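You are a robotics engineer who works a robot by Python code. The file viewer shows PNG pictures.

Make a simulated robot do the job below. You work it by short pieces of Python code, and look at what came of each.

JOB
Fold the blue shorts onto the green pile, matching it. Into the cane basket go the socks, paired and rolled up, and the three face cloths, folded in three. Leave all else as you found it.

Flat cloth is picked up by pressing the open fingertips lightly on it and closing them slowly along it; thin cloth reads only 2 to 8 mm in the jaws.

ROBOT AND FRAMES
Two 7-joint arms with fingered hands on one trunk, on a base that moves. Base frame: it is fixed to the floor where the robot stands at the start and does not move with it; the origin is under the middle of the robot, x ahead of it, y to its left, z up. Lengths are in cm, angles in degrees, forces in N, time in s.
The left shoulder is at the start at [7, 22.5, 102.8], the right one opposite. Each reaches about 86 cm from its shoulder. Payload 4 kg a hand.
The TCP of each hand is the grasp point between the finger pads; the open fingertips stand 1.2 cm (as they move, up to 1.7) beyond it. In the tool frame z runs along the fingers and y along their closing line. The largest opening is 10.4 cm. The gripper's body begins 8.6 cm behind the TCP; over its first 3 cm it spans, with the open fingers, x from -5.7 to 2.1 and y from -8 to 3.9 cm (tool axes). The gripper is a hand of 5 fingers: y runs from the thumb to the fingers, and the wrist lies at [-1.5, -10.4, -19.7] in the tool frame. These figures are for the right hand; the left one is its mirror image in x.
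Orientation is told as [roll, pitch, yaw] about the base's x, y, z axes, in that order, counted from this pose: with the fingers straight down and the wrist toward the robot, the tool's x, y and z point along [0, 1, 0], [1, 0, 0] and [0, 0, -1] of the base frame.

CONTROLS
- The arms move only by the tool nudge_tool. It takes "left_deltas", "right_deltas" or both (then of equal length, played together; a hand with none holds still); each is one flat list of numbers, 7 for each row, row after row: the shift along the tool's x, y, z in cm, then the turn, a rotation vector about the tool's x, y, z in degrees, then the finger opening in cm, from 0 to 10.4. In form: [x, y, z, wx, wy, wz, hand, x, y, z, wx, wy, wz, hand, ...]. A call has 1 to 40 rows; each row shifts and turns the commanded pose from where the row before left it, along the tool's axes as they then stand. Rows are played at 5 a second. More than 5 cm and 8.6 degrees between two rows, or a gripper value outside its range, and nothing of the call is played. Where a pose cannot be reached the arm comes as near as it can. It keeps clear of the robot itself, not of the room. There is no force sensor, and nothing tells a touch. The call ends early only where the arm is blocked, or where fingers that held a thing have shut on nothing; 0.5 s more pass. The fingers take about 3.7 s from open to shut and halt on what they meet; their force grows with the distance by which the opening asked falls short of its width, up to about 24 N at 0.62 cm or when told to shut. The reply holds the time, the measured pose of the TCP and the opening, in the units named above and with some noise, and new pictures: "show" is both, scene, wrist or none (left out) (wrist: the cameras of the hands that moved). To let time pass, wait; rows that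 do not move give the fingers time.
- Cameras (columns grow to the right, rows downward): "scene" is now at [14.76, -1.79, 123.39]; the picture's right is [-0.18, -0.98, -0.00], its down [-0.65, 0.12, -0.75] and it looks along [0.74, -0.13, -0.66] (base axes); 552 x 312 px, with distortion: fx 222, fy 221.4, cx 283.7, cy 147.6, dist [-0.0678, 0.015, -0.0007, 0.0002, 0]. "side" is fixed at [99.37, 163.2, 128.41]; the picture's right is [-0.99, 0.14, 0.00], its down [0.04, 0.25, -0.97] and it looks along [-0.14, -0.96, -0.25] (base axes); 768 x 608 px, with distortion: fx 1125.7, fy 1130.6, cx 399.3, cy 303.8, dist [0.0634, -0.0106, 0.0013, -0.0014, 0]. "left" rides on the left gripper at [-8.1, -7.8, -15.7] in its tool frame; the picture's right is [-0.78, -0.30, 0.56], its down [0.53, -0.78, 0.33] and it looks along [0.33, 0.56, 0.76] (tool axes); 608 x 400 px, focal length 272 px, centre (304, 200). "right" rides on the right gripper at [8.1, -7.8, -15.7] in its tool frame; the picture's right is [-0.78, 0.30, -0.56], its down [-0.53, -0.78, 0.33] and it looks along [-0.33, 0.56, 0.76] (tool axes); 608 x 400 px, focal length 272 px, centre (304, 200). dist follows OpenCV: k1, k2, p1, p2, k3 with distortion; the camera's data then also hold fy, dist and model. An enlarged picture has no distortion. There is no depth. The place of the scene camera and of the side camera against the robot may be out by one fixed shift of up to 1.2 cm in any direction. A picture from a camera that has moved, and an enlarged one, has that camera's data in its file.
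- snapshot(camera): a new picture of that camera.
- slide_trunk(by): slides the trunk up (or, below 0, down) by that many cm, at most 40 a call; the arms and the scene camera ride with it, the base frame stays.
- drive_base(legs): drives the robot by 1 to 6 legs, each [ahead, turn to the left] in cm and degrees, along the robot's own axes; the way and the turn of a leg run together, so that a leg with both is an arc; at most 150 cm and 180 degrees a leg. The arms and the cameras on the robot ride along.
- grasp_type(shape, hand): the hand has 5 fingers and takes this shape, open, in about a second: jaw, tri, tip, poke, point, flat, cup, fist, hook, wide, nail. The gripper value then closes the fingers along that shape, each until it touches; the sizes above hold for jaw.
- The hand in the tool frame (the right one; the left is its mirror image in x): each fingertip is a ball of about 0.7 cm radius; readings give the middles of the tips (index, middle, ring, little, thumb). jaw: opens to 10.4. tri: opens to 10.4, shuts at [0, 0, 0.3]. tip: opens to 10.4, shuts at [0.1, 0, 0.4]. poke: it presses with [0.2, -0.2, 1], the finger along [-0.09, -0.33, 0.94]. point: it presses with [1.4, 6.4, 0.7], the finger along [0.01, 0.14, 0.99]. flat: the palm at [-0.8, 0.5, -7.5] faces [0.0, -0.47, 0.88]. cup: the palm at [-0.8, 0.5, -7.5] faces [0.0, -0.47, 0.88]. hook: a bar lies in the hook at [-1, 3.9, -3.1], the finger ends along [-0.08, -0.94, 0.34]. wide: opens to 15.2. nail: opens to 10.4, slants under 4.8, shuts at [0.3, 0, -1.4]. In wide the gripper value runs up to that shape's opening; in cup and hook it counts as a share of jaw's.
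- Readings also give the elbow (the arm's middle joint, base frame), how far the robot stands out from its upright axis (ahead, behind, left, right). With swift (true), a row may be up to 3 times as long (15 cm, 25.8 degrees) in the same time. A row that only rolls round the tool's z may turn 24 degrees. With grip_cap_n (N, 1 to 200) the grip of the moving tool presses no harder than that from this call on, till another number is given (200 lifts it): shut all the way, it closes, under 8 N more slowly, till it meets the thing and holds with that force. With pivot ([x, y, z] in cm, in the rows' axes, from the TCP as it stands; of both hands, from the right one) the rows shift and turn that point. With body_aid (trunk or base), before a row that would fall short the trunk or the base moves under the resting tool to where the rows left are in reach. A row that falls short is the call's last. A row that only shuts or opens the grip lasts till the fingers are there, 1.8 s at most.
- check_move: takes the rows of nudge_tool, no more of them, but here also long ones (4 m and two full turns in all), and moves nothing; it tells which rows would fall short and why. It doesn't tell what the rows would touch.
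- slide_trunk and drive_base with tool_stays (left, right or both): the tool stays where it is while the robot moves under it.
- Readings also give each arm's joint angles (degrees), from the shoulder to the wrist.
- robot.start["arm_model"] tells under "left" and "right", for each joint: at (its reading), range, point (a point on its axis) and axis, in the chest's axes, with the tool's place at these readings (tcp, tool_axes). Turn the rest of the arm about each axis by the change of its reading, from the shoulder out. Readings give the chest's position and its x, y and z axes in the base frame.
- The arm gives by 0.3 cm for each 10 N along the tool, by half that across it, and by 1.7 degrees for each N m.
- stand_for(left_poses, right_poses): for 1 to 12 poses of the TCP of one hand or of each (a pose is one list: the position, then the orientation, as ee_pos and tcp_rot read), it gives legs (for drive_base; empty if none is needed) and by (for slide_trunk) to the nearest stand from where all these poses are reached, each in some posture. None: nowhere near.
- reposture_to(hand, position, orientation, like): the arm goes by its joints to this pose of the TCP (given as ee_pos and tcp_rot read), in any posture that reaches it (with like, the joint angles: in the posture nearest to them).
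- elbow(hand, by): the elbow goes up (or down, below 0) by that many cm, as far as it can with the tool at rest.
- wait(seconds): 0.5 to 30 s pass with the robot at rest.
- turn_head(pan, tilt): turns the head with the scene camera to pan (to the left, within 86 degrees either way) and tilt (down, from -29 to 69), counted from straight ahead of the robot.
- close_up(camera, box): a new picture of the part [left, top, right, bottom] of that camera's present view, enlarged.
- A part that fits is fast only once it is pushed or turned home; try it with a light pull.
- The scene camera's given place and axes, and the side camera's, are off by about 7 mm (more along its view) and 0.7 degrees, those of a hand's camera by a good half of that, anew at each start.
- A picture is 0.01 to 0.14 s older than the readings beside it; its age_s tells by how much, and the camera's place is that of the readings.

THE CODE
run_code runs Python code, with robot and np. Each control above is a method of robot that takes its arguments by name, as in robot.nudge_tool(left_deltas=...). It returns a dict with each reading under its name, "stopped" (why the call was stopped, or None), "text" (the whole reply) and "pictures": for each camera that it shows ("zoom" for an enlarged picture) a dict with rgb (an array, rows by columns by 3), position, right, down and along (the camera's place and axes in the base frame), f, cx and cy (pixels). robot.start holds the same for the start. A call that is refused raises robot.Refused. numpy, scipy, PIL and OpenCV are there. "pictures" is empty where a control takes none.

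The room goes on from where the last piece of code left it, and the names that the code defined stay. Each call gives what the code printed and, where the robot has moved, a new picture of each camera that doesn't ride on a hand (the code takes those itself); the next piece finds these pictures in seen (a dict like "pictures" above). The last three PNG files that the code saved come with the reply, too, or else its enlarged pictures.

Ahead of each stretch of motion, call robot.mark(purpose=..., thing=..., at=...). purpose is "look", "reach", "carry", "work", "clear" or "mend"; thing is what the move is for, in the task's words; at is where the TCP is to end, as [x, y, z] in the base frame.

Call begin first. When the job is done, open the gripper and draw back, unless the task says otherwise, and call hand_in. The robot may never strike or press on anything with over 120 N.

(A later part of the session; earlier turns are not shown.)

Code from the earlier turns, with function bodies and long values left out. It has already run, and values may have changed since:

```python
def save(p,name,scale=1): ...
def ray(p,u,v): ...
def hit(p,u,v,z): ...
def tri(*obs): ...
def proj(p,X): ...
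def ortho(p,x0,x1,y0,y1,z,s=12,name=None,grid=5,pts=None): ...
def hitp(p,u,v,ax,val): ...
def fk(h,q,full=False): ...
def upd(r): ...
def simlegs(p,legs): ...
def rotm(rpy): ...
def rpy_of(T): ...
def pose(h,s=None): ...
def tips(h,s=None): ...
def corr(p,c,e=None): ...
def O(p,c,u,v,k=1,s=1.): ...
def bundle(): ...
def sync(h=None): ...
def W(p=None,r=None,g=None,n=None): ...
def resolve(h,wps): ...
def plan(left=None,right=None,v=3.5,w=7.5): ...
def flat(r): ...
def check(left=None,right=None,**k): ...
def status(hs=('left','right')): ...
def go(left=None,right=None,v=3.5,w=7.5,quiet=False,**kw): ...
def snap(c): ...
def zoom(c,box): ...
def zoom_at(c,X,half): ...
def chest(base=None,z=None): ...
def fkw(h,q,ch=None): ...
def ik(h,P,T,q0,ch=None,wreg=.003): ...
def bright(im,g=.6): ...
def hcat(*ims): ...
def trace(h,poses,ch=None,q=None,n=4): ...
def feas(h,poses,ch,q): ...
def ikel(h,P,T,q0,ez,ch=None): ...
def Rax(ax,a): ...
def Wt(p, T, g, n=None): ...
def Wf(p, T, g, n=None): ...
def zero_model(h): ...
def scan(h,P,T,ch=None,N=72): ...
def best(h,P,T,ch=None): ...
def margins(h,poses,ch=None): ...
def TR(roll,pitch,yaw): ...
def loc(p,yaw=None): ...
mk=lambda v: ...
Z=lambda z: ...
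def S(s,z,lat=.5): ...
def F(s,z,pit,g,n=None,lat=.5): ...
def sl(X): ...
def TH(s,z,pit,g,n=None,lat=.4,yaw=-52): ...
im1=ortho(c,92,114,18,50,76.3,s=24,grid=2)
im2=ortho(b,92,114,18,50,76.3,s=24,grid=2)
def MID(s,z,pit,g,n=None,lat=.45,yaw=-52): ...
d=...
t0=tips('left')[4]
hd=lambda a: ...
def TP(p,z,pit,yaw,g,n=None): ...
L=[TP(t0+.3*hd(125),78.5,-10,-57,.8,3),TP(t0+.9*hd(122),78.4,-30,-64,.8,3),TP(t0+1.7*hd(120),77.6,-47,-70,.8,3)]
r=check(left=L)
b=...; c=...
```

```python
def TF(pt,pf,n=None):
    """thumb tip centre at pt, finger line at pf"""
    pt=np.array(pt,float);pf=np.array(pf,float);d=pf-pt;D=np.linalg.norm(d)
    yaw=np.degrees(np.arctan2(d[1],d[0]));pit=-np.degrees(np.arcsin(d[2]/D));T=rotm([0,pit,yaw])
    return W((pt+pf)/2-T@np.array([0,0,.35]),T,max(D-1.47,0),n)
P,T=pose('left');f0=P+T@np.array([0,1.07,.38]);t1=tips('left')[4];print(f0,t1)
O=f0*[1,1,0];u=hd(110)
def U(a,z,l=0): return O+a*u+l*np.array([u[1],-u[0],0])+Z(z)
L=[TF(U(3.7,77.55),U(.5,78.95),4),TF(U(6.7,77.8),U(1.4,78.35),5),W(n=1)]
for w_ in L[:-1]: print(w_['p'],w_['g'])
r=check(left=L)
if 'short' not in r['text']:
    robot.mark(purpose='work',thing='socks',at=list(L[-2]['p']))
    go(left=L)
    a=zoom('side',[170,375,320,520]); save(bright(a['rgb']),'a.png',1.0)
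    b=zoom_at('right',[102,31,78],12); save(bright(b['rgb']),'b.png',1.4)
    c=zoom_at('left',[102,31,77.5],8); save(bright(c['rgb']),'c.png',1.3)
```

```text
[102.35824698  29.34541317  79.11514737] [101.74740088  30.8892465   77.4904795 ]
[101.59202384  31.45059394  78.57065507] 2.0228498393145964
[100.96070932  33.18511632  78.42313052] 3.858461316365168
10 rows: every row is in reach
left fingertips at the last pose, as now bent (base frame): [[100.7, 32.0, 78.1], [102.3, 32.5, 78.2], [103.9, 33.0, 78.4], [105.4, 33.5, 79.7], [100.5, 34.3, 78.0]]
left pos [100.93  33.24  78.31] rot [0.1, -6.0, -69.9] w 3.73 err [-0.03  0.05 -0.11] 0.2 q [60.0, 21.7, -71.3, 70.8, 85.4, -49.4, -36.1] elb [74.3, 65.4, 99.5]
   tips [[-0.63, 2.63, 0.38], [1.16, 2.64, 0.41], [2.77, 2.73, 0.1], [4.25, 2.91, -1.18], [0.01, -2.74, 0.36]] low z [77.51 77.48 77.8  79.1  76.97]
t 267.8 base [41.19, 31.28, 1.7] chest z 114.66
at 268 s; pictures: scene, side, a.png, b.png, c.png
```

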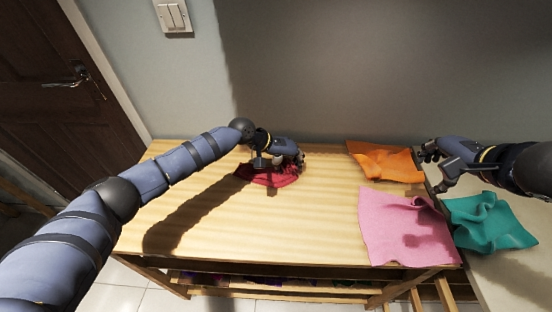

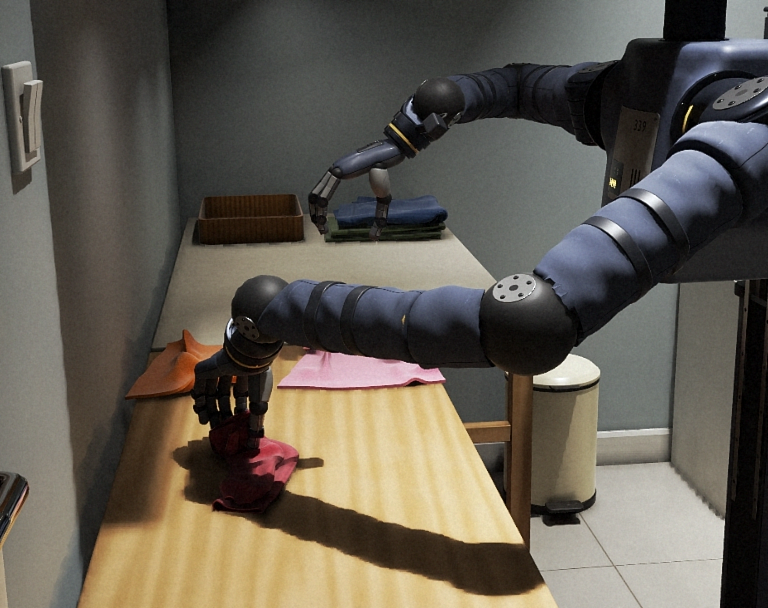

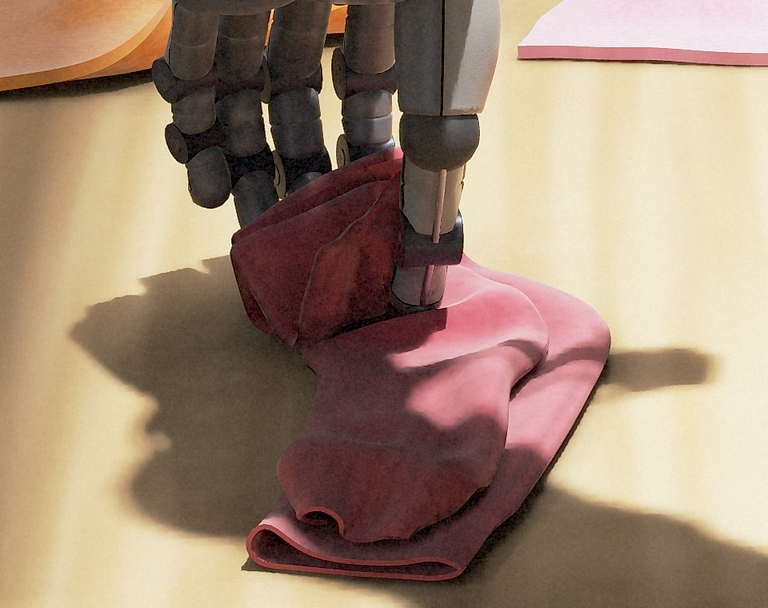

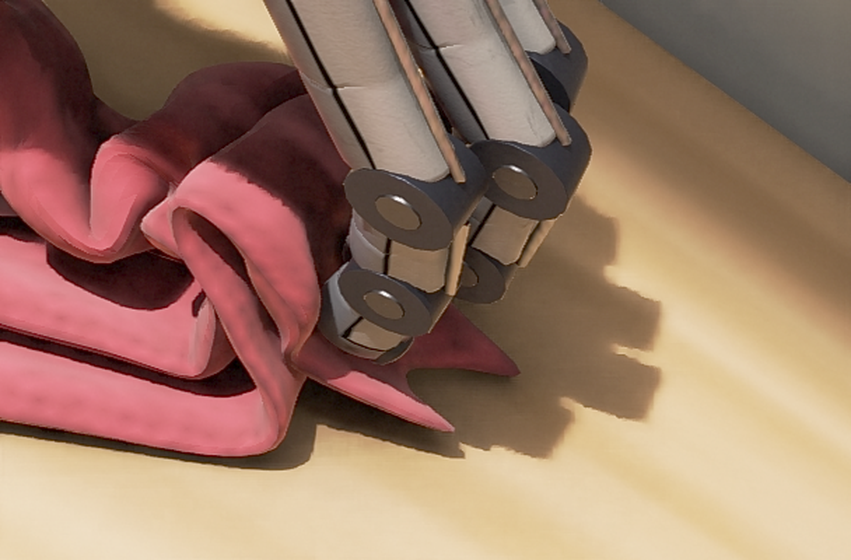

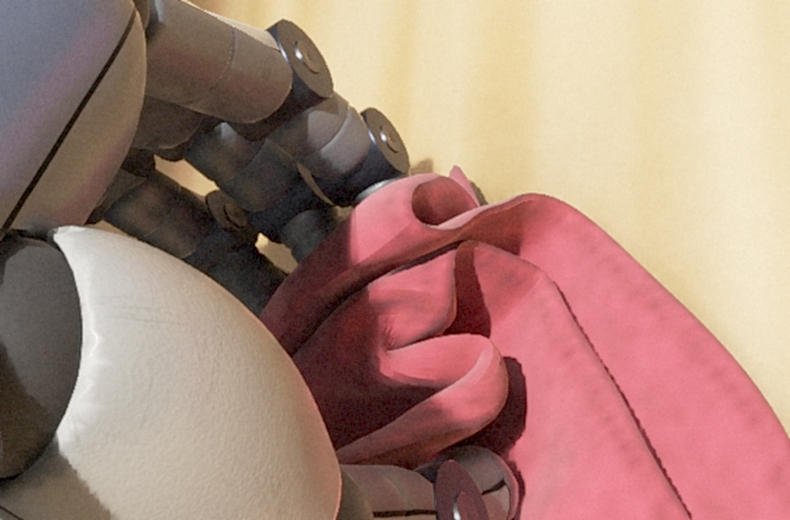

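```python
def ul(X):
    d=np.array(X)-O;return 'a %.1f l %.1f z %.1f'%(d[:2]@u[:2],d[:2]@np.array([u[1],-u[0]]),X[2])
s_=zoom_at('scene',[100,38,77],15); b2=zoom_at('right',[100,36,77.5],18);c2=snap('left')
im1=ortho(s_,90,110,24,54,76.3,s=24,grid=2);im2=ortho(b2,90,110,24,54,76.3,s=24,grid=2)
save(np.vstack([bright(im1),bright(im2)]),'a.png',1); save(bright(b2['rgb']),'b.png',1.4)
for nm,oc,ob in [('lower loop top right',(425,195),(180,210)),('lower crease right',(540,200),(280,445)),('upper U right',(497,370),(95,255)),('upper crease',(550,280),(200,372))]:
    X,e=tri((c,oc[0]/1.3,oc[1]/1.3),(b,ob[0]/1.4,ob[1]/1.4));print(nm,X,e,ul(X))
print([ul(t) for t in tips('left')])
```

```text
lower loop top right [98.97 31.74 80.7 ] [0.04, 0.04] a 3.4 l -2.4 z 80.7
lower crease right [98.95 30.07 76.64] [0.25, 0.25] a 1.8 l -3.0 z 76.6
upper U right [99.43 33.65 77.75] [0.06, 0.06] a 5.0 l -1.3 z 77.8
upper crease [99.02 31.71 76.76] [0.02, 0.02] a 3.4 l -2.3 z 76.8
['a 1.5 l -0.6 z 78.2', 'a 1.5 l 1.2 z 78.2', 'a 1.4 l 2.8 z 78.5', 'a 1.4 l 4.2 z 79.8', 'a 6.8 l -0.0 z 77.7']
at 268 s; pictures: a.png, b.png
```

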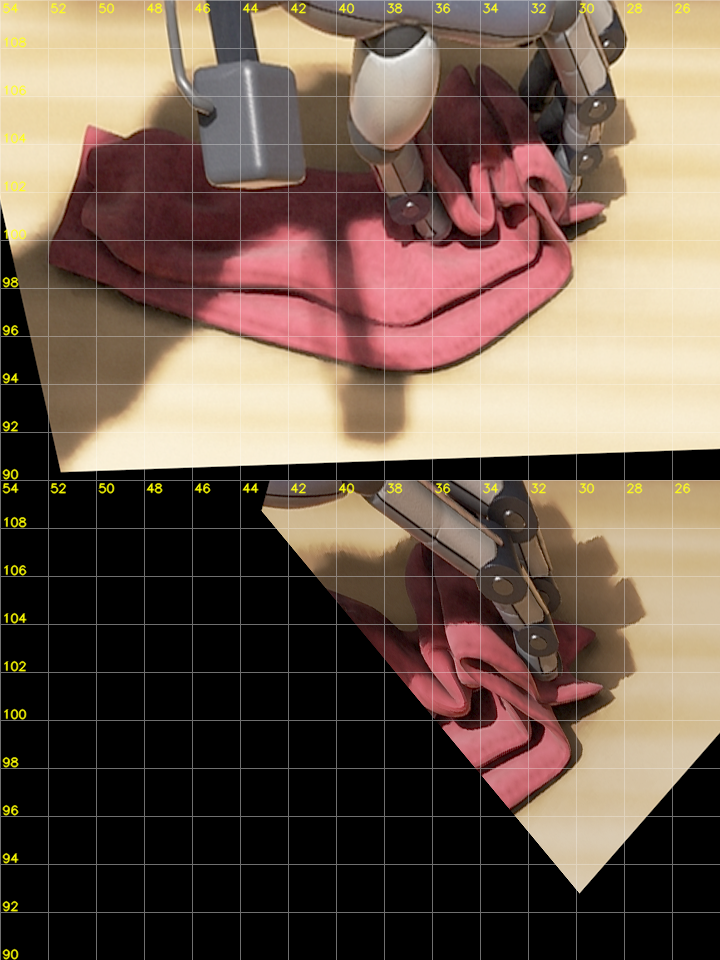

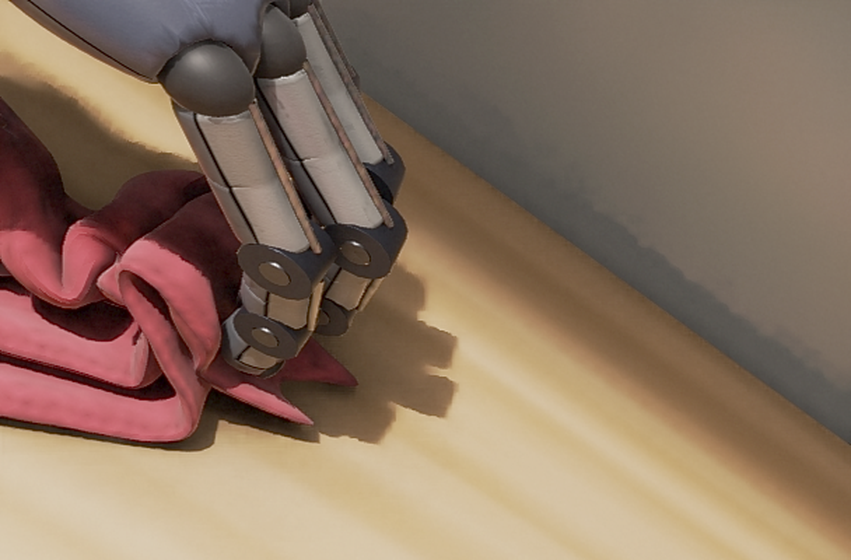

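```python
L=[TF(U(6.7,78.0),U(1.55,79.5),2),TF(U(6.1,78.2),U(2.6,79.8),3),TF(U(5.35,78.45),U(3.55,79.75),4),W(n=1)]
q0=U(5.35,0)
L+=[TP(q0+1.0*hd(105),78.6,-42,-78,.7,3),TP(q0+2.1*hd(102),77.6,-48,-88,.7,3)]
r=check(left=L)
if 'short' not in r['text']:
    robot.mark(purpose='work',thing='socks',at=list(L[-1]['p']))
    go(left=L)
    a=zoom('side',[170,375,320,520]); save(bright(a['rgb']),'a.png',1.0)
    b=zoom_at('right',[100,34,78],14); save(bright(b['rgb']),'b.png',1.4)
    c=zoom_at('scene',[100,38,77.5],14); save(bright(c['rgb']),'c.png',1.3)
```

```text
16 rows: every row is in reach
left fingertips at the last pose, as now bent (base frame): [[99.5, 33.8, 80.3], [101.2, 34.0, 80.2], [102.9, 34.2, 80.5], [104.3, 35.1, 81.5], [100.0, 37.5, 76.4]]
left pos [100.08  35.93  78.57] rot [-0.2, -48.2, -87.7] w 0.76 err [-0.03  0.02 -0.05] 0.3 q [46.2, 14.0, -40.5, 38.3, 126.5, -77.0, -103.9] elb [71.4, 61.6, 93.3]
   tips [[-0.56, 0.95, 0.42], [1.12, 1.09, 0.4], [2.87, 1.13, 0.01], [4.29, 1.32, -1.21], [0.02, -1.24, 0.33]] low z [78.3  78.41 78.7  79.65 76.73]
t 271.6 base [41.19, 31.28, 1.7] chest z 114.62
at 272 s; pictures: scene, side, a.png, b.png, c.png
```

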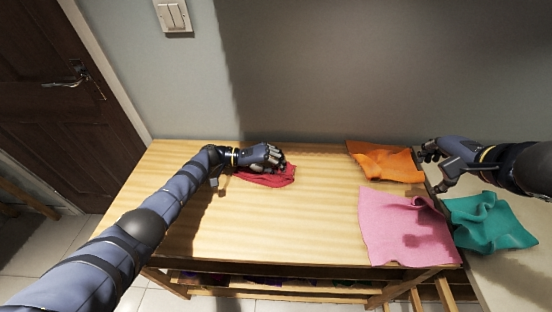

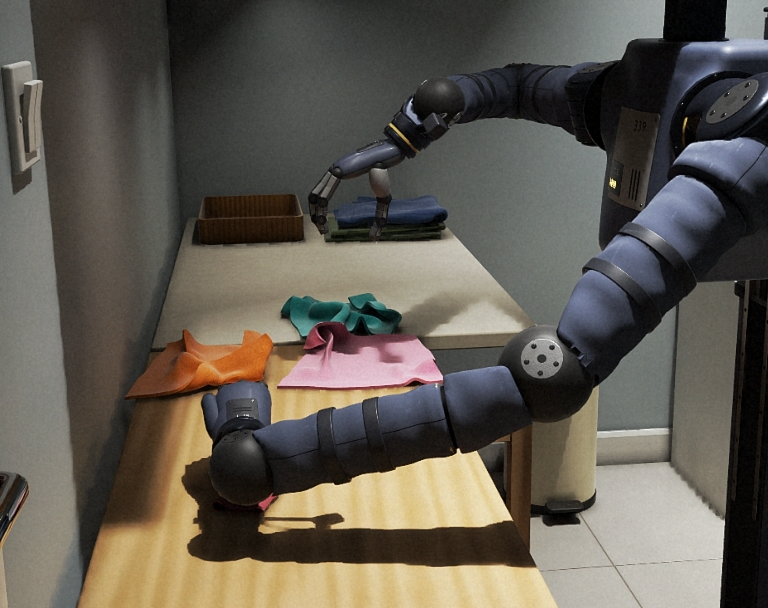

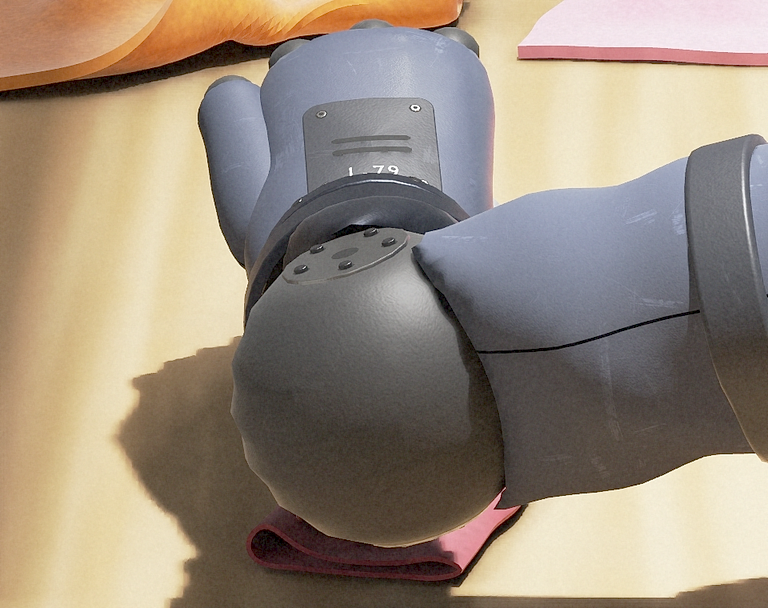

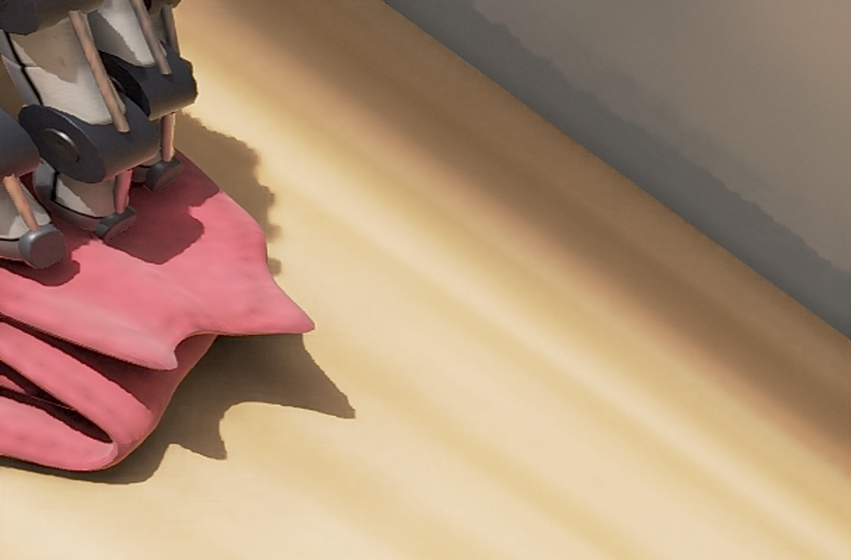

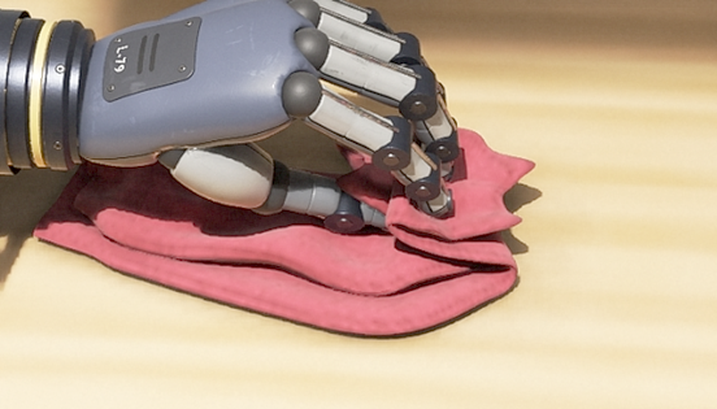

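```python
P,T=pose('left');f0=P+T@np.array([0,1.02,.4]);t1=tips('left')[4];print(f0,t1)
O=f0*[1,1,0];u=hd(91)
L=[TF(U(3.4,77.5),U(.15,78.7),4),TF(U(5.9,77.75),U(.3,77.9),5),W(n=1)]
r=check(left=L)
if 'short' not in r['text']:
    robot.mark(purpose='work',thing='socks',at=list(L[-2]['p']))
    go(left=L)
    a=zoom('side',[170,375,320,520]); save(bright(a['rgb']),'a.png',1.0)
    b=zoom_at('left',[100,36,77.5],9); save(bright(b['rgb']),'b.png',1.3)
    c=zoom_at('scene',[100,38,77.5],14); save(bright(c['rgb']),'c.png',1.3)
```

```text
[100.11785583  34.95268019  79.06377416] [100.07553858  36.51073143  77.42560885]
10 rows: every row is in reach
left fingertips at the last pose, as now bent (base frame): [[99.4, 37.1, 77.7], [101.1, 37.0, 77.7], [102.8, 37.1, 78.1], [104.3, 36.9, 79.4], [100.0, 39.4, 77.8]]
left pos [100.01  38.    78.24] rot [0.1, -1.6, -89.0] w 4.52 err [-0.05 -0.06  0.07] 0.1 q [61.7, 21.2, -68.1, 62.2, 95.6, -65.8, -62.7] elb [74.9, 65.2, 100.4]
   tips [[-0.69, 3.05, 0.33], [1.14, 2.94, 0.43], [2.75, 2.87, 0.02], [4.15, 3.03, -1.26], [-0.02, -2.91, 0.29]] low z [77.29 77.19 77.6  78.89 77.17]
t 274.2 base [41.19, 31.28, 1.7] chest z 114.64
at 274 s; pictures: scene, side, a.png, b.png, c.png
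```

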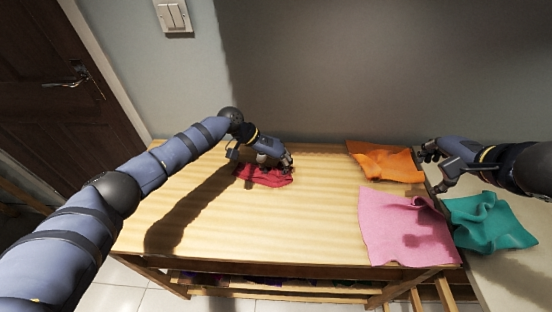

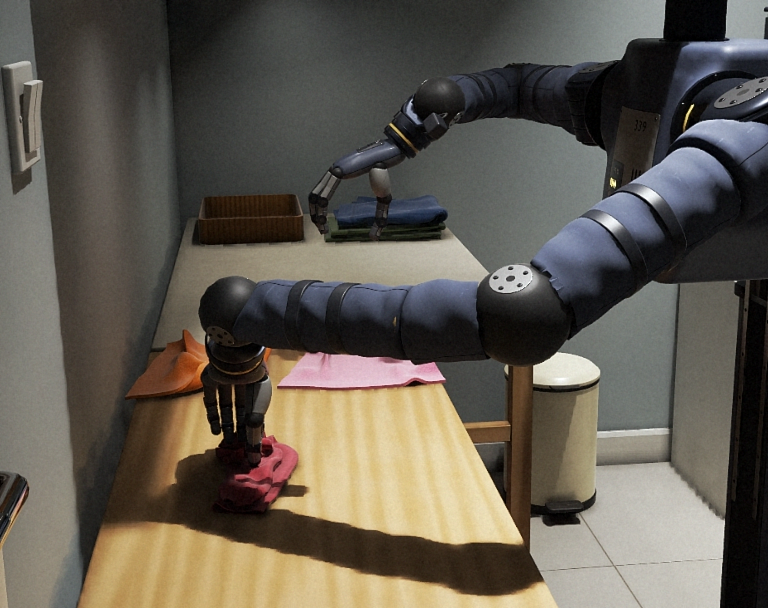

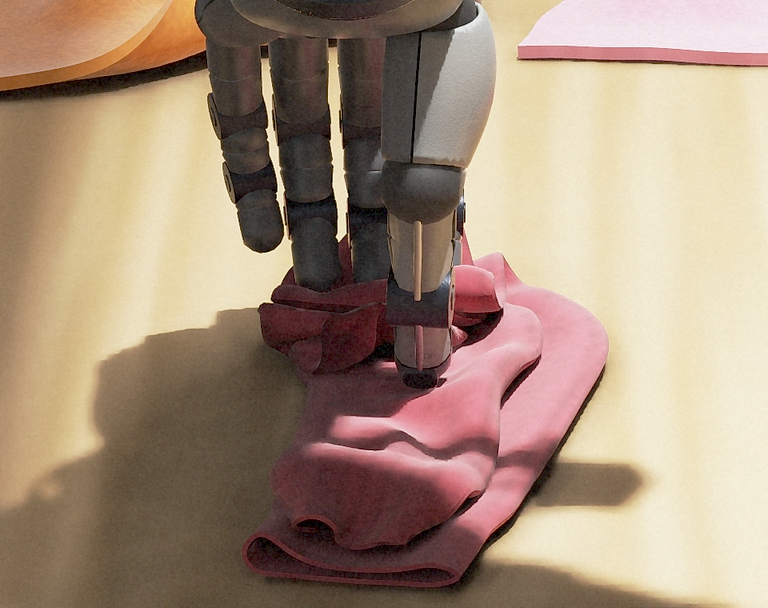

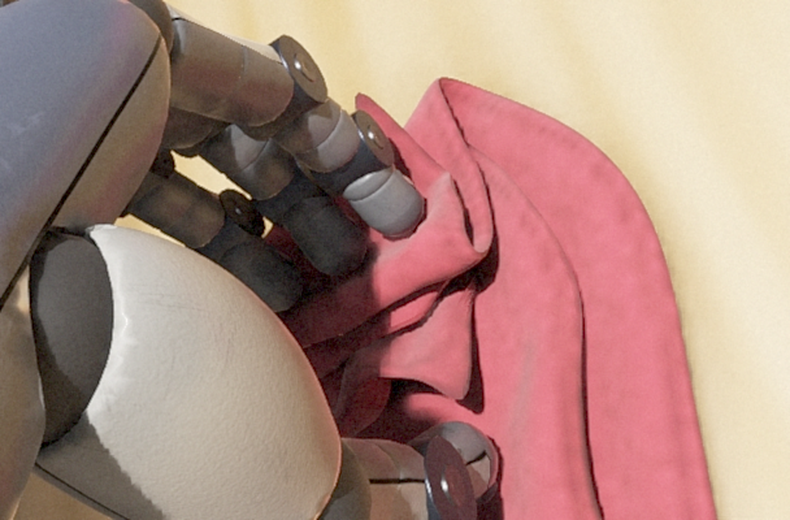

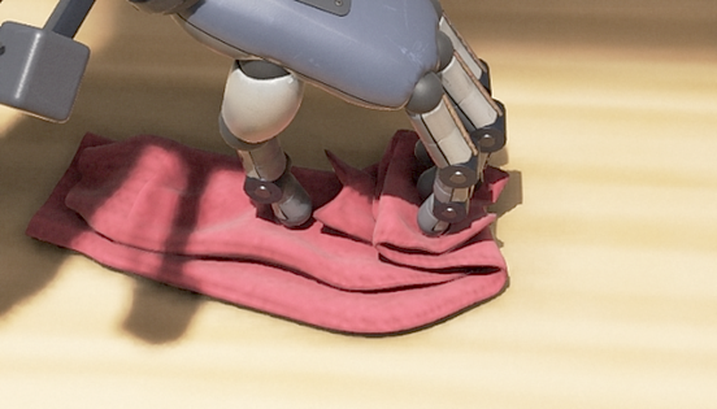

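```python
L=[TF(U(5.4,80.9),U(.2,78.5),3),TF(U(1.4,81.5,-.1),U(-4.6,81.0,.2),3),TF(U(.7,78.5,0),U(-7.4,78.6,.5),3),TF(U(.7,78.15,0),U(-6.9,76.72,.5),2)]
r=check(left=L)
if 'short' not in r['text']:
    robot.mark(purpose='work',thing='socks',at=list(L[-1]['p']))
    go(left=L)
    a=zoom_at('right',[101,30,77.5],12); save(bright(a['rgb']),'a.png',1.3)
    b=zoom_at('left',[100,33,77.5],9); save(bright(b['rgb']),'b.png',1.3)
    c=zoom_at('scene',[100,36,77.5],14); save(bright(c['rgb']),'c.png',1.3)
```

```text
12 rows: every row is in reach
left fingertips at the last pose, as now bent (base frame): [[100.0, 29.0, 76.8], [101.7, 29.2, 76.8], [103.4, 29.4, 77.2], [104.8, 29.1, 78.3], [100.1, 34.8, 78.0]]
left pos [100.39  31.77  77.87] rot [-0.1, 10.6, -85.4] w 6.11 err [-0.04 -0.02  0.09] 0.2 q [67.0, 9.0, -75.5, 56.0, 84.6, -66.8, -47.0] elb [77.6, 58.3, 102.3]
   tips [[-0.6, 3.81, 0.37], [1.12, 3.73, 0.39], [2.81, 3.86, 0.01], [4.38, 4.16, -1.19], [-0.01, -3.97, 0.32]] low z [76.11 76.1  76.45 77.57 77.59]
t 277.1 base [41.19, 31.28, 1.7] chest z 114.67
at 277 s; pictures: scene, side, a.png, b.png, c.png
```

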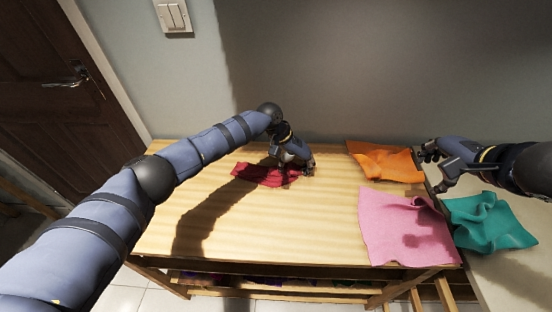

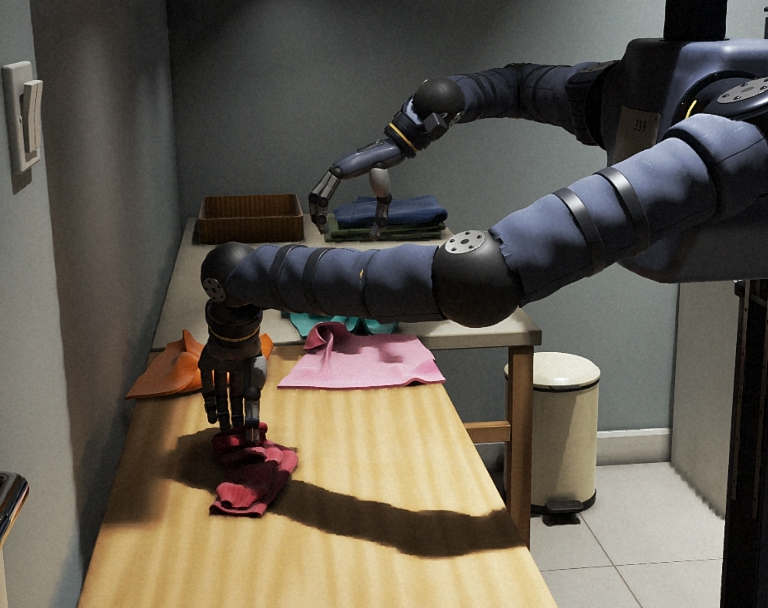

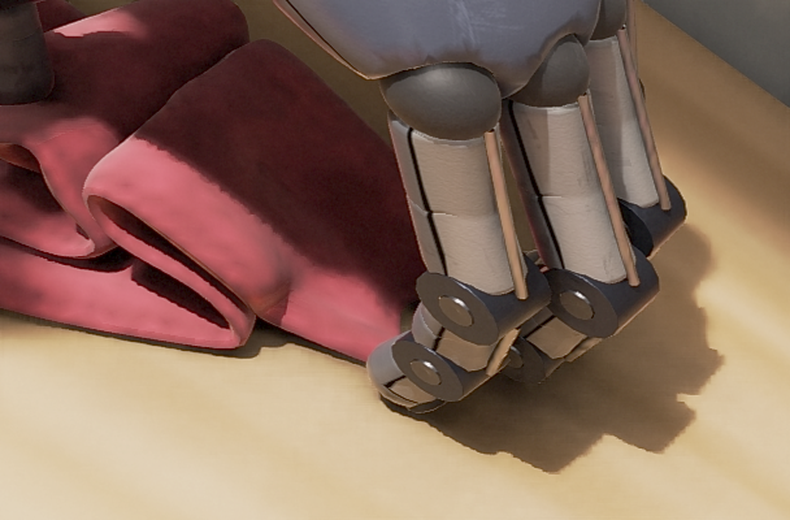

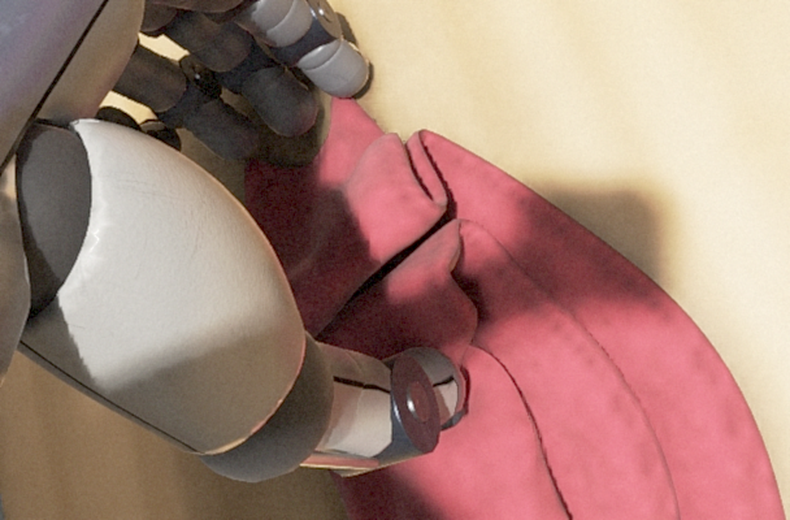

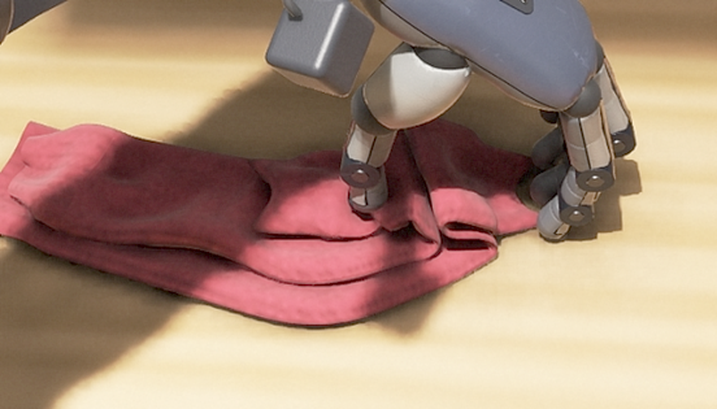

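```python
s_=zoom_at('scene',[101,40,77],18)
a=zoom('side',[170,400,320,530]); save(bright(a['rgb']),'b.png',1.2)
im1=ortho(s_,90,110,24,56,76.3,s=26,grid=2);save(bright(im1),'a.png',1)
for pos in ([102,51,78],[100.5,44,78],[99,37,78]):
  for yaw in [-80,-95,-105]:
    print(pos,yaw,[best('left',np.array(pos,float),rotm([0,p,yaw]))[0] for p in [45,35,20,0,-20,-30,-40,-48]])
for pos in ([102,51,78],[100.5,44,78]):
  for yaw in [60,77]:
    print('R',pos,yaw,[best('right',np.array(pos,float),rotm([0,p,yaw]))[0] for p in [45,35,20,0,-20,-30,-40,-48]])
```

```text
[102, 51, 78] -80 [35, 41, 49, 49, 43, 36, 25, 7]
[102, 51, 78] -95 [38, 42, 46, 39, 18, -99, -99, -99]
[102, 51, 78] -105 [39, 43, 43, 30, -99, -99, -99, -99]
[100.5, 44, 78] -80 [29, 36, 45, 53, 50, 45, 40, 34]
[100.5, 44, 78] -95 [31, 36, 43, 46, 36, 26, -99, -99]
[100.5, 44, 78] -105 [33, 37, 42, 39, 18, -99, -99, -99]
[99, 37, 78] -80 [19, 28, 38, 48, 51, 47, 43, 41]
[99, 37, 78] -95 [22, 28, 36, 44, 43, 38, 27, 13]
[99, 37, 78] -105 [24, 29, 35, 40, 31, 17, -99, -99]
R [102, 51, 78] 60 [-99, -99, -99, 13, 25, 28, 27, 22]
R [102, 51, 78] 77 [-99, -99, -99, 7, 21, 23, 22, 20]
R [100.5, 44, 78] 60 [-99, -99, 12, 29, 39, 41, 38, 32]
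R [100.5, 44, 78] 77 [-99, -99, 8, 26, 35, 36, 34, 30]
at 277 s; pictures: b.png, a.png
```

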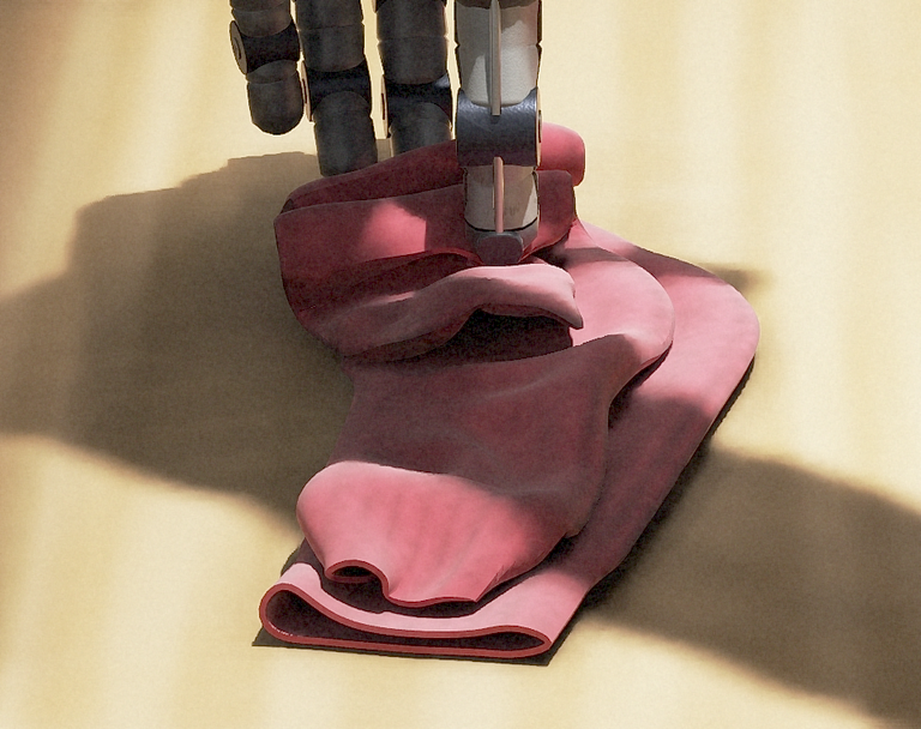

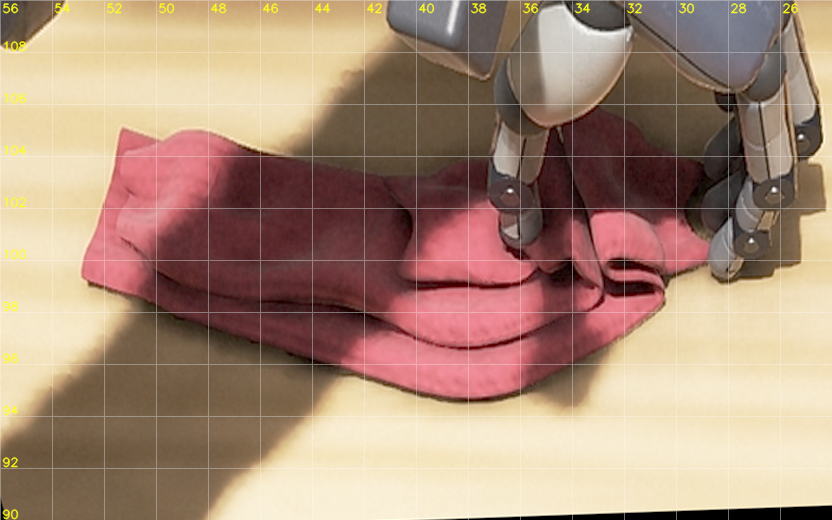

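```python
for bx,cz in [(41.2,114.7),(30,114.7),(22,114.7),(22,108)]:
  ch=chest([bx,31.3,1.7],cz)
  for h,y in [('left',55),('left',42),('right',24)]:
    poses=[([71.3,y,76],rotm([0,-75,0])),([71.3,y,76],rotm([0,-55,0])),([78,y,79],rotm([0,38,0])),([76,y,78],rotm([0,-45,0])),([86,y,79],rotm([0,38,20])),([84,y,78],rotm([0,-45,20])),([90,y+5,79],rotm([0,38,45])),([88,y+4,78],rotm([0,-45,45]))]
    print(bx,cz,h,y,margins(h,[(np.array(p,float),r) for p,r in poses],ch))
s2=snap('side');save(bright(s2['rgb'][330:608,380:680]),'a.png',3)
```

```text
41.2 114.7 left 55 [28, 32, 35, 22, 42, 29, 44, 15]
41.2 114.7 left 42 [23, 35, 38, 25, 43, 11, 42, 1]
41.2 114.7 right 24 [16, 37, 37, 27, 41, 29, 37, 40]
30 114.7 left 55 [30, 37, 42, 31, 42, 43, 41, 27]
30 114.7 left 42 [21, 40, 41, 34, 41, 29, 42, 17]
30 114.7 right 24 [11, 28, 41, 35, 39, 43, 23, 37]
22 114.7 left 55 [28, 45, 42, 41, 24, 54, -99, 38]
22 114.7 left 42 [30, 48, 41, 44, 19, 39, -99, 26]
22 114.7 right 24 [24, 43, 41, 44, 8, 57, -99, 43]
22 108 left 55 [36, 32, 38, 31, 32, 44, -99, 28]
22 108 left 42 [15, 32, 37, 34, 28, 30, 8, 20]
22 108 right 24 [11, 27, 37, 34, 22, 47, -99, 20]
at 277 s; pictures: a.png
```

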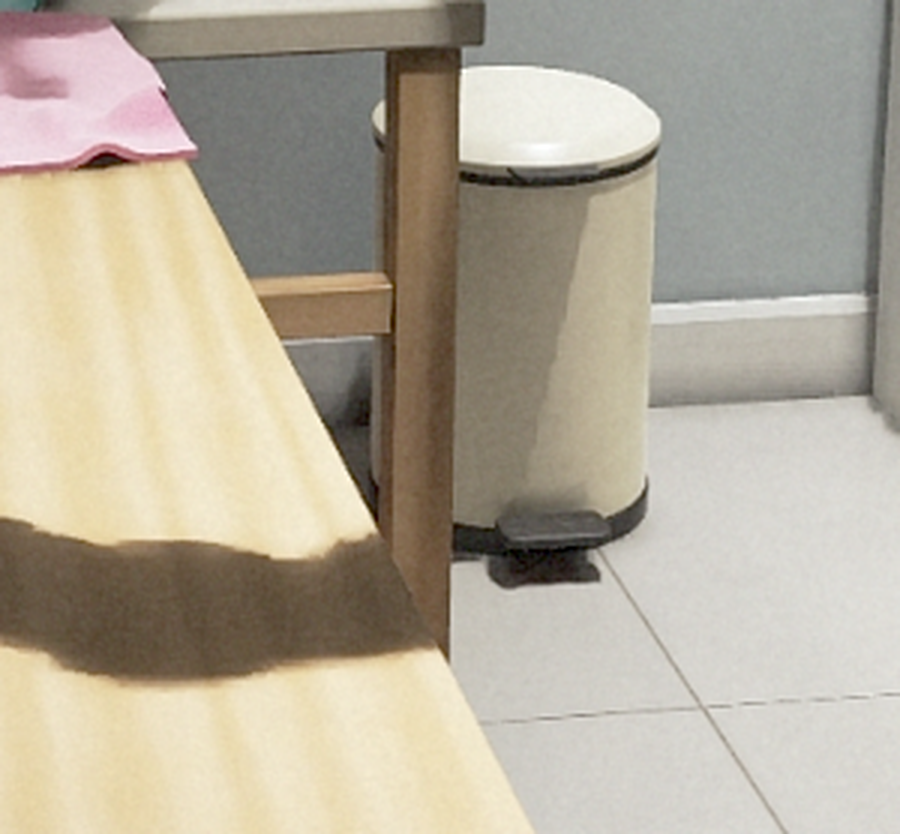

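```python
th=U(.7,77.95,0)
L=[TF(th,U(-5.9,77.9,.8),2),TF(th,U(-5.3,76.95,1.0),2),TF(th,[102.6,27.6,76.85],4),TF(th,[104.0,25.3,76.85],5),TF(th+Z(.3),[104.0,25.3,78.5],2)]
print([w_['g'] for w_ in L])
r=check(left=L)
if 'short' not in r['text']:
    robot.mark(purpose='mend',thing='socks',at=list(L[-1]['p']))
    go(left=L)
    a=zoom('side',[170,380,320,530]); save(bright(a['rgb']),'a.png',1.1)
    b=zoom_at('left',[101,33,77.5],12); save(bright(b['rgb']),'b.png',1.3)
    c=zoom_at('scene',[101,34,77.5],14); save(bright(c['rgb']),'c.png',1.3)
```

```text
[np.float64(5.17849607054107), np.float64(4.694414002968978), np.float64(7.03151617080115), np.float64(9.645386903851918), np.float64(9.593648856607963)]
15 rows: every row is in reach
left fingertips at the last pose, as now bent (base frame): [[102.8, 26.7, 78.3], [104.4, 27.4, 78.3], [106.0, 27.9, 78.7], [107.5, 28.3, 79.9], [100.6, 34.2, 78.3]]
left pos [102.04  30.54  78.62] rot [-0.1, -1.2, -69.5] w 9.37 err [-0.01  0.06 -0.1 ] 0.2 q [62.9, 14.5, -72.1, 63.9, 81.5, -53.7, -32.4] elb [76.1, 61.4, 100.5]
   tips [[-0.53, 5.44, 0.43], [1.11, 5.61, 0.33], [2.88, 5.58, 0.12], [4.15, 5.51, -1.79], [-0.07, -5.54, 0.2]] low z [77.6  77.71 77.91 79.82 77.6 ]
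t 280.8 base [41.19, 31.28, 1.7] chest z 114.71
at 281 s; pictures: scene, side, a.png, b.png, c.png
```

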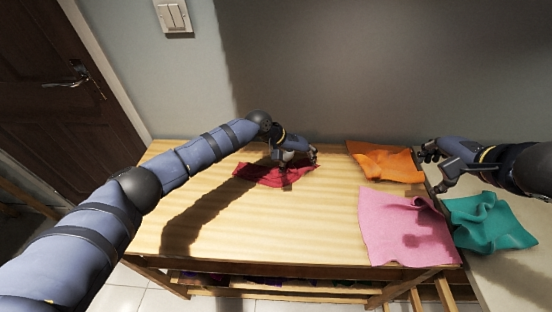

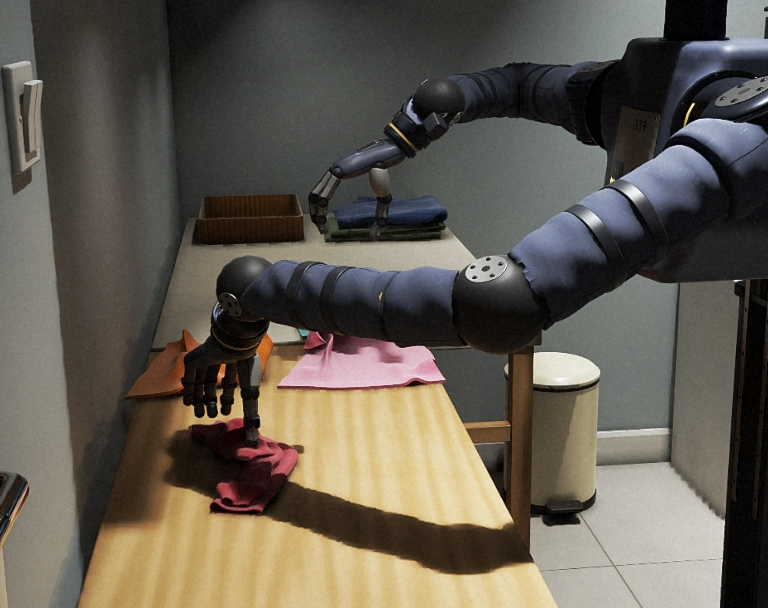

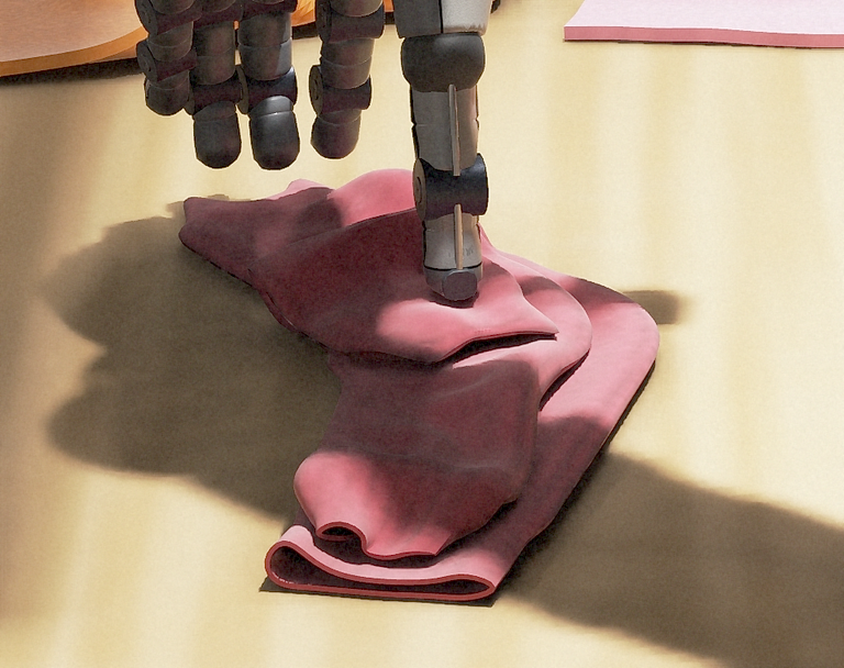

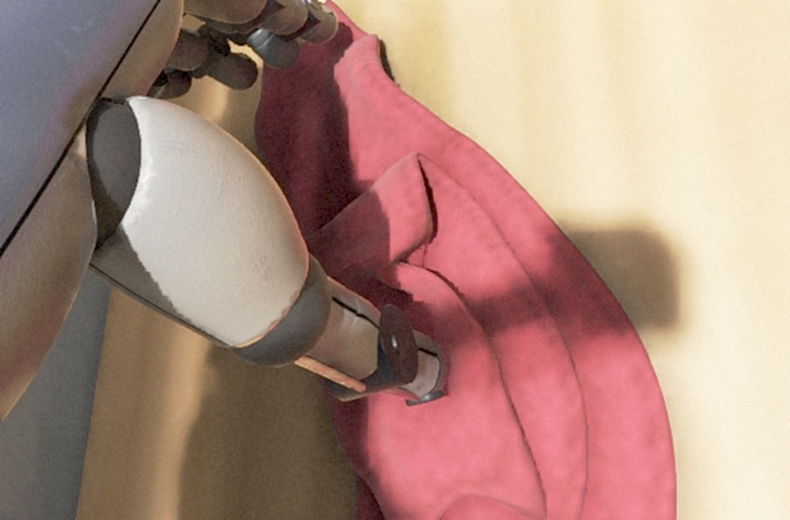

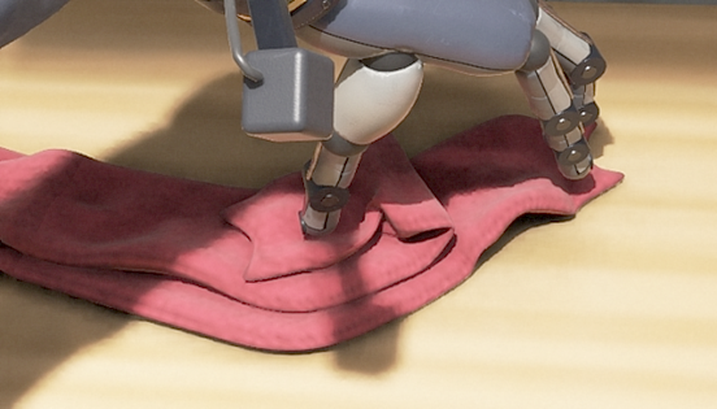

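```python
L=[TF([100.0,38.0,80.3],[102.2,29.8,80.6],2),TF([99.3,41.6,79.0],[100.5,35.0,79.4],3),TF([99.35,41.4,77.25],[100.45,35.2,77.5],2),W(n=1)]
r=check(left=L)
if 'short' not in r['text']:
    robot.mark(purpose='mend',thing='socks',at=list(L[-2]['p']))
    go(left=L)
    a=zoom('side',[170,380,320,530]); save(bright(a['rgb']),'a.png',1.1)
    b=zoom_at('left',[100,38,77.5],8); save(bright(b['rgb']),'b.png',1.3)
    c=zoom_at('scene',[101,36,77.5],12); save(bright(c['rgb']),'c.png',1.3)
```

```text
8 rows: every row is in reach
left fingertips at the last pose, as now bent (base frame): [[100.2, 32.9, 77.5], [101.9, 33.1, 77.5], [103.6, 33.4, 77.8], [104.9, 33.8, 79.7], [98.9, 43.9, 77.2]]
left pos [99.83 38.33 77.64] rot [0.3, -2.3, -80.1] w 2.94 err [-0.07  0.02 -0.08] 0.3 q [59.5, 24.7, -68.6, 68.6, 91.5, -59.2, -51.9] elb [73.7, 67.0, 99.7]
   tips [[-0.57, 1.72, 0.12], [1.09, 2.22, 0.16], [2.78, 2.25, -0.05], [4.3, 2.22, -1.23], [-0.13, -0.85, -0.13]] low z [76.89 76.87 77.09 78.28 77.04]
t 282.9 base [41.19, 31.28, 1.7] chest z 114.68
at 284 s; pictures: scene, side, a.png, b.png, c.png
```

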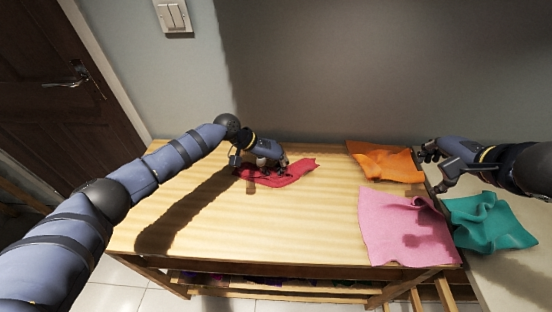

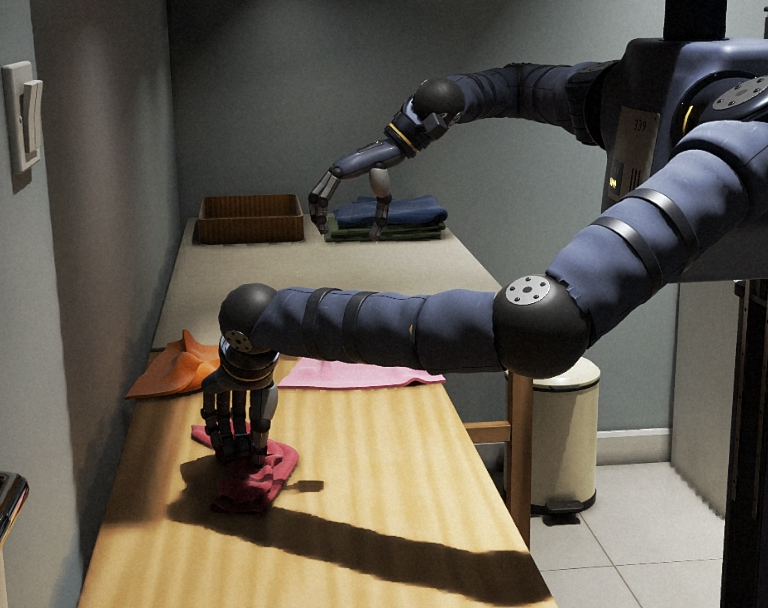

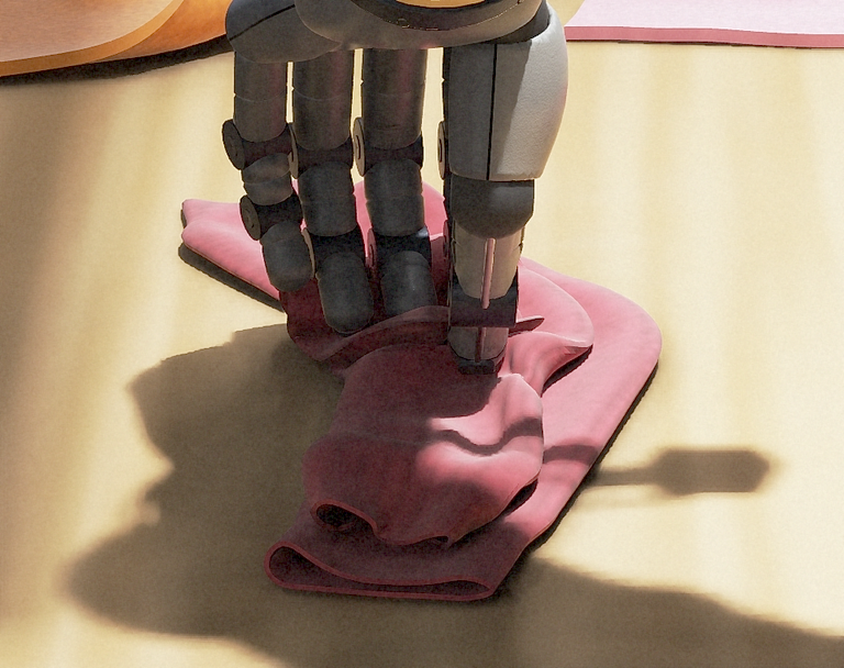

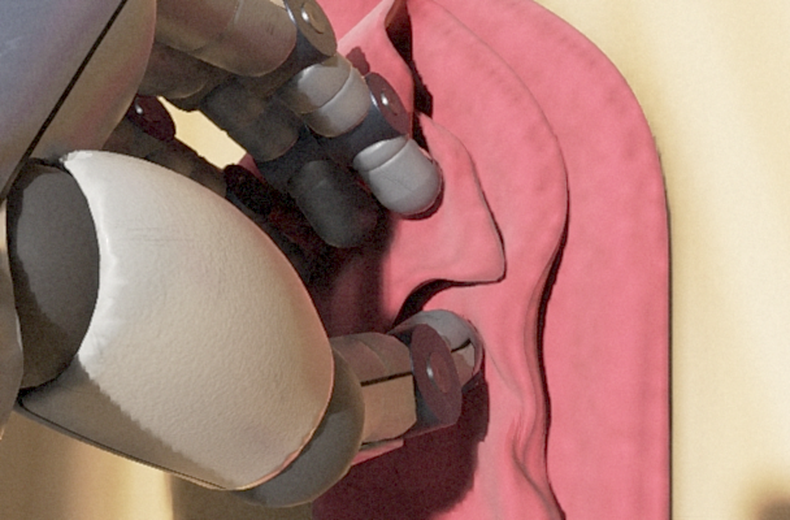

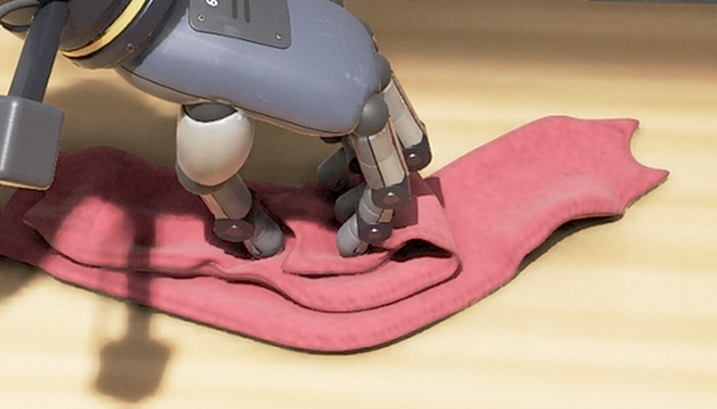

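```python
P,T=pose('left');b_=hd(-80)
L=[W(P+.4*b_+Z(.05),None,2.4,3),W(P+.9*b_+Z(.25),None,1.0,3),W(P+1.1*b_+Z(.5),None,0,3),W(n=1),W(P+2.6*b_+Z(3.2),[0,5,-76],0,3)]
robot.mark(purpose='mend',thing='socks',at=list(L[-1]['p']))
go(left=L)
a=zoom('side',[170,380,320,530]); save(bright(a['rgb']),'a.png',1.1)
b=zoom_at('left',[100,36,78.5],8); save(bright(b['rgb']),'b.png',1.3)
c=zoom_at('scene',[101,36,77.5],12); save(bright(c['rgb']),'c.png',1.3)
```

```text
left pos [100.26  35.79  80.73] rot [0.3, 4.9, -75.9] w 0.4 err [-0.02  0.02 -0.11] 0.3 q [65.6, 20.6, -72.4, 70.0, 84.0, -62.9, -36.5] elb [75.9, 64.8, 102.2]
   tips [[-0.55, 1.31, 0.38], [1.09, 0.83, 0.36], [2.87, 0.6, -0.05], [4.34, 0.77, -1.24], [-0.1, 0.07, -0.14]] low z [79.54 79.61 80.04 81.22 80.16]
t 287.5 base [41.19, 31.28, 1.7] chest z 114.68
at 288 s; pictures: scene, side, a.png, b.png, c.png
```

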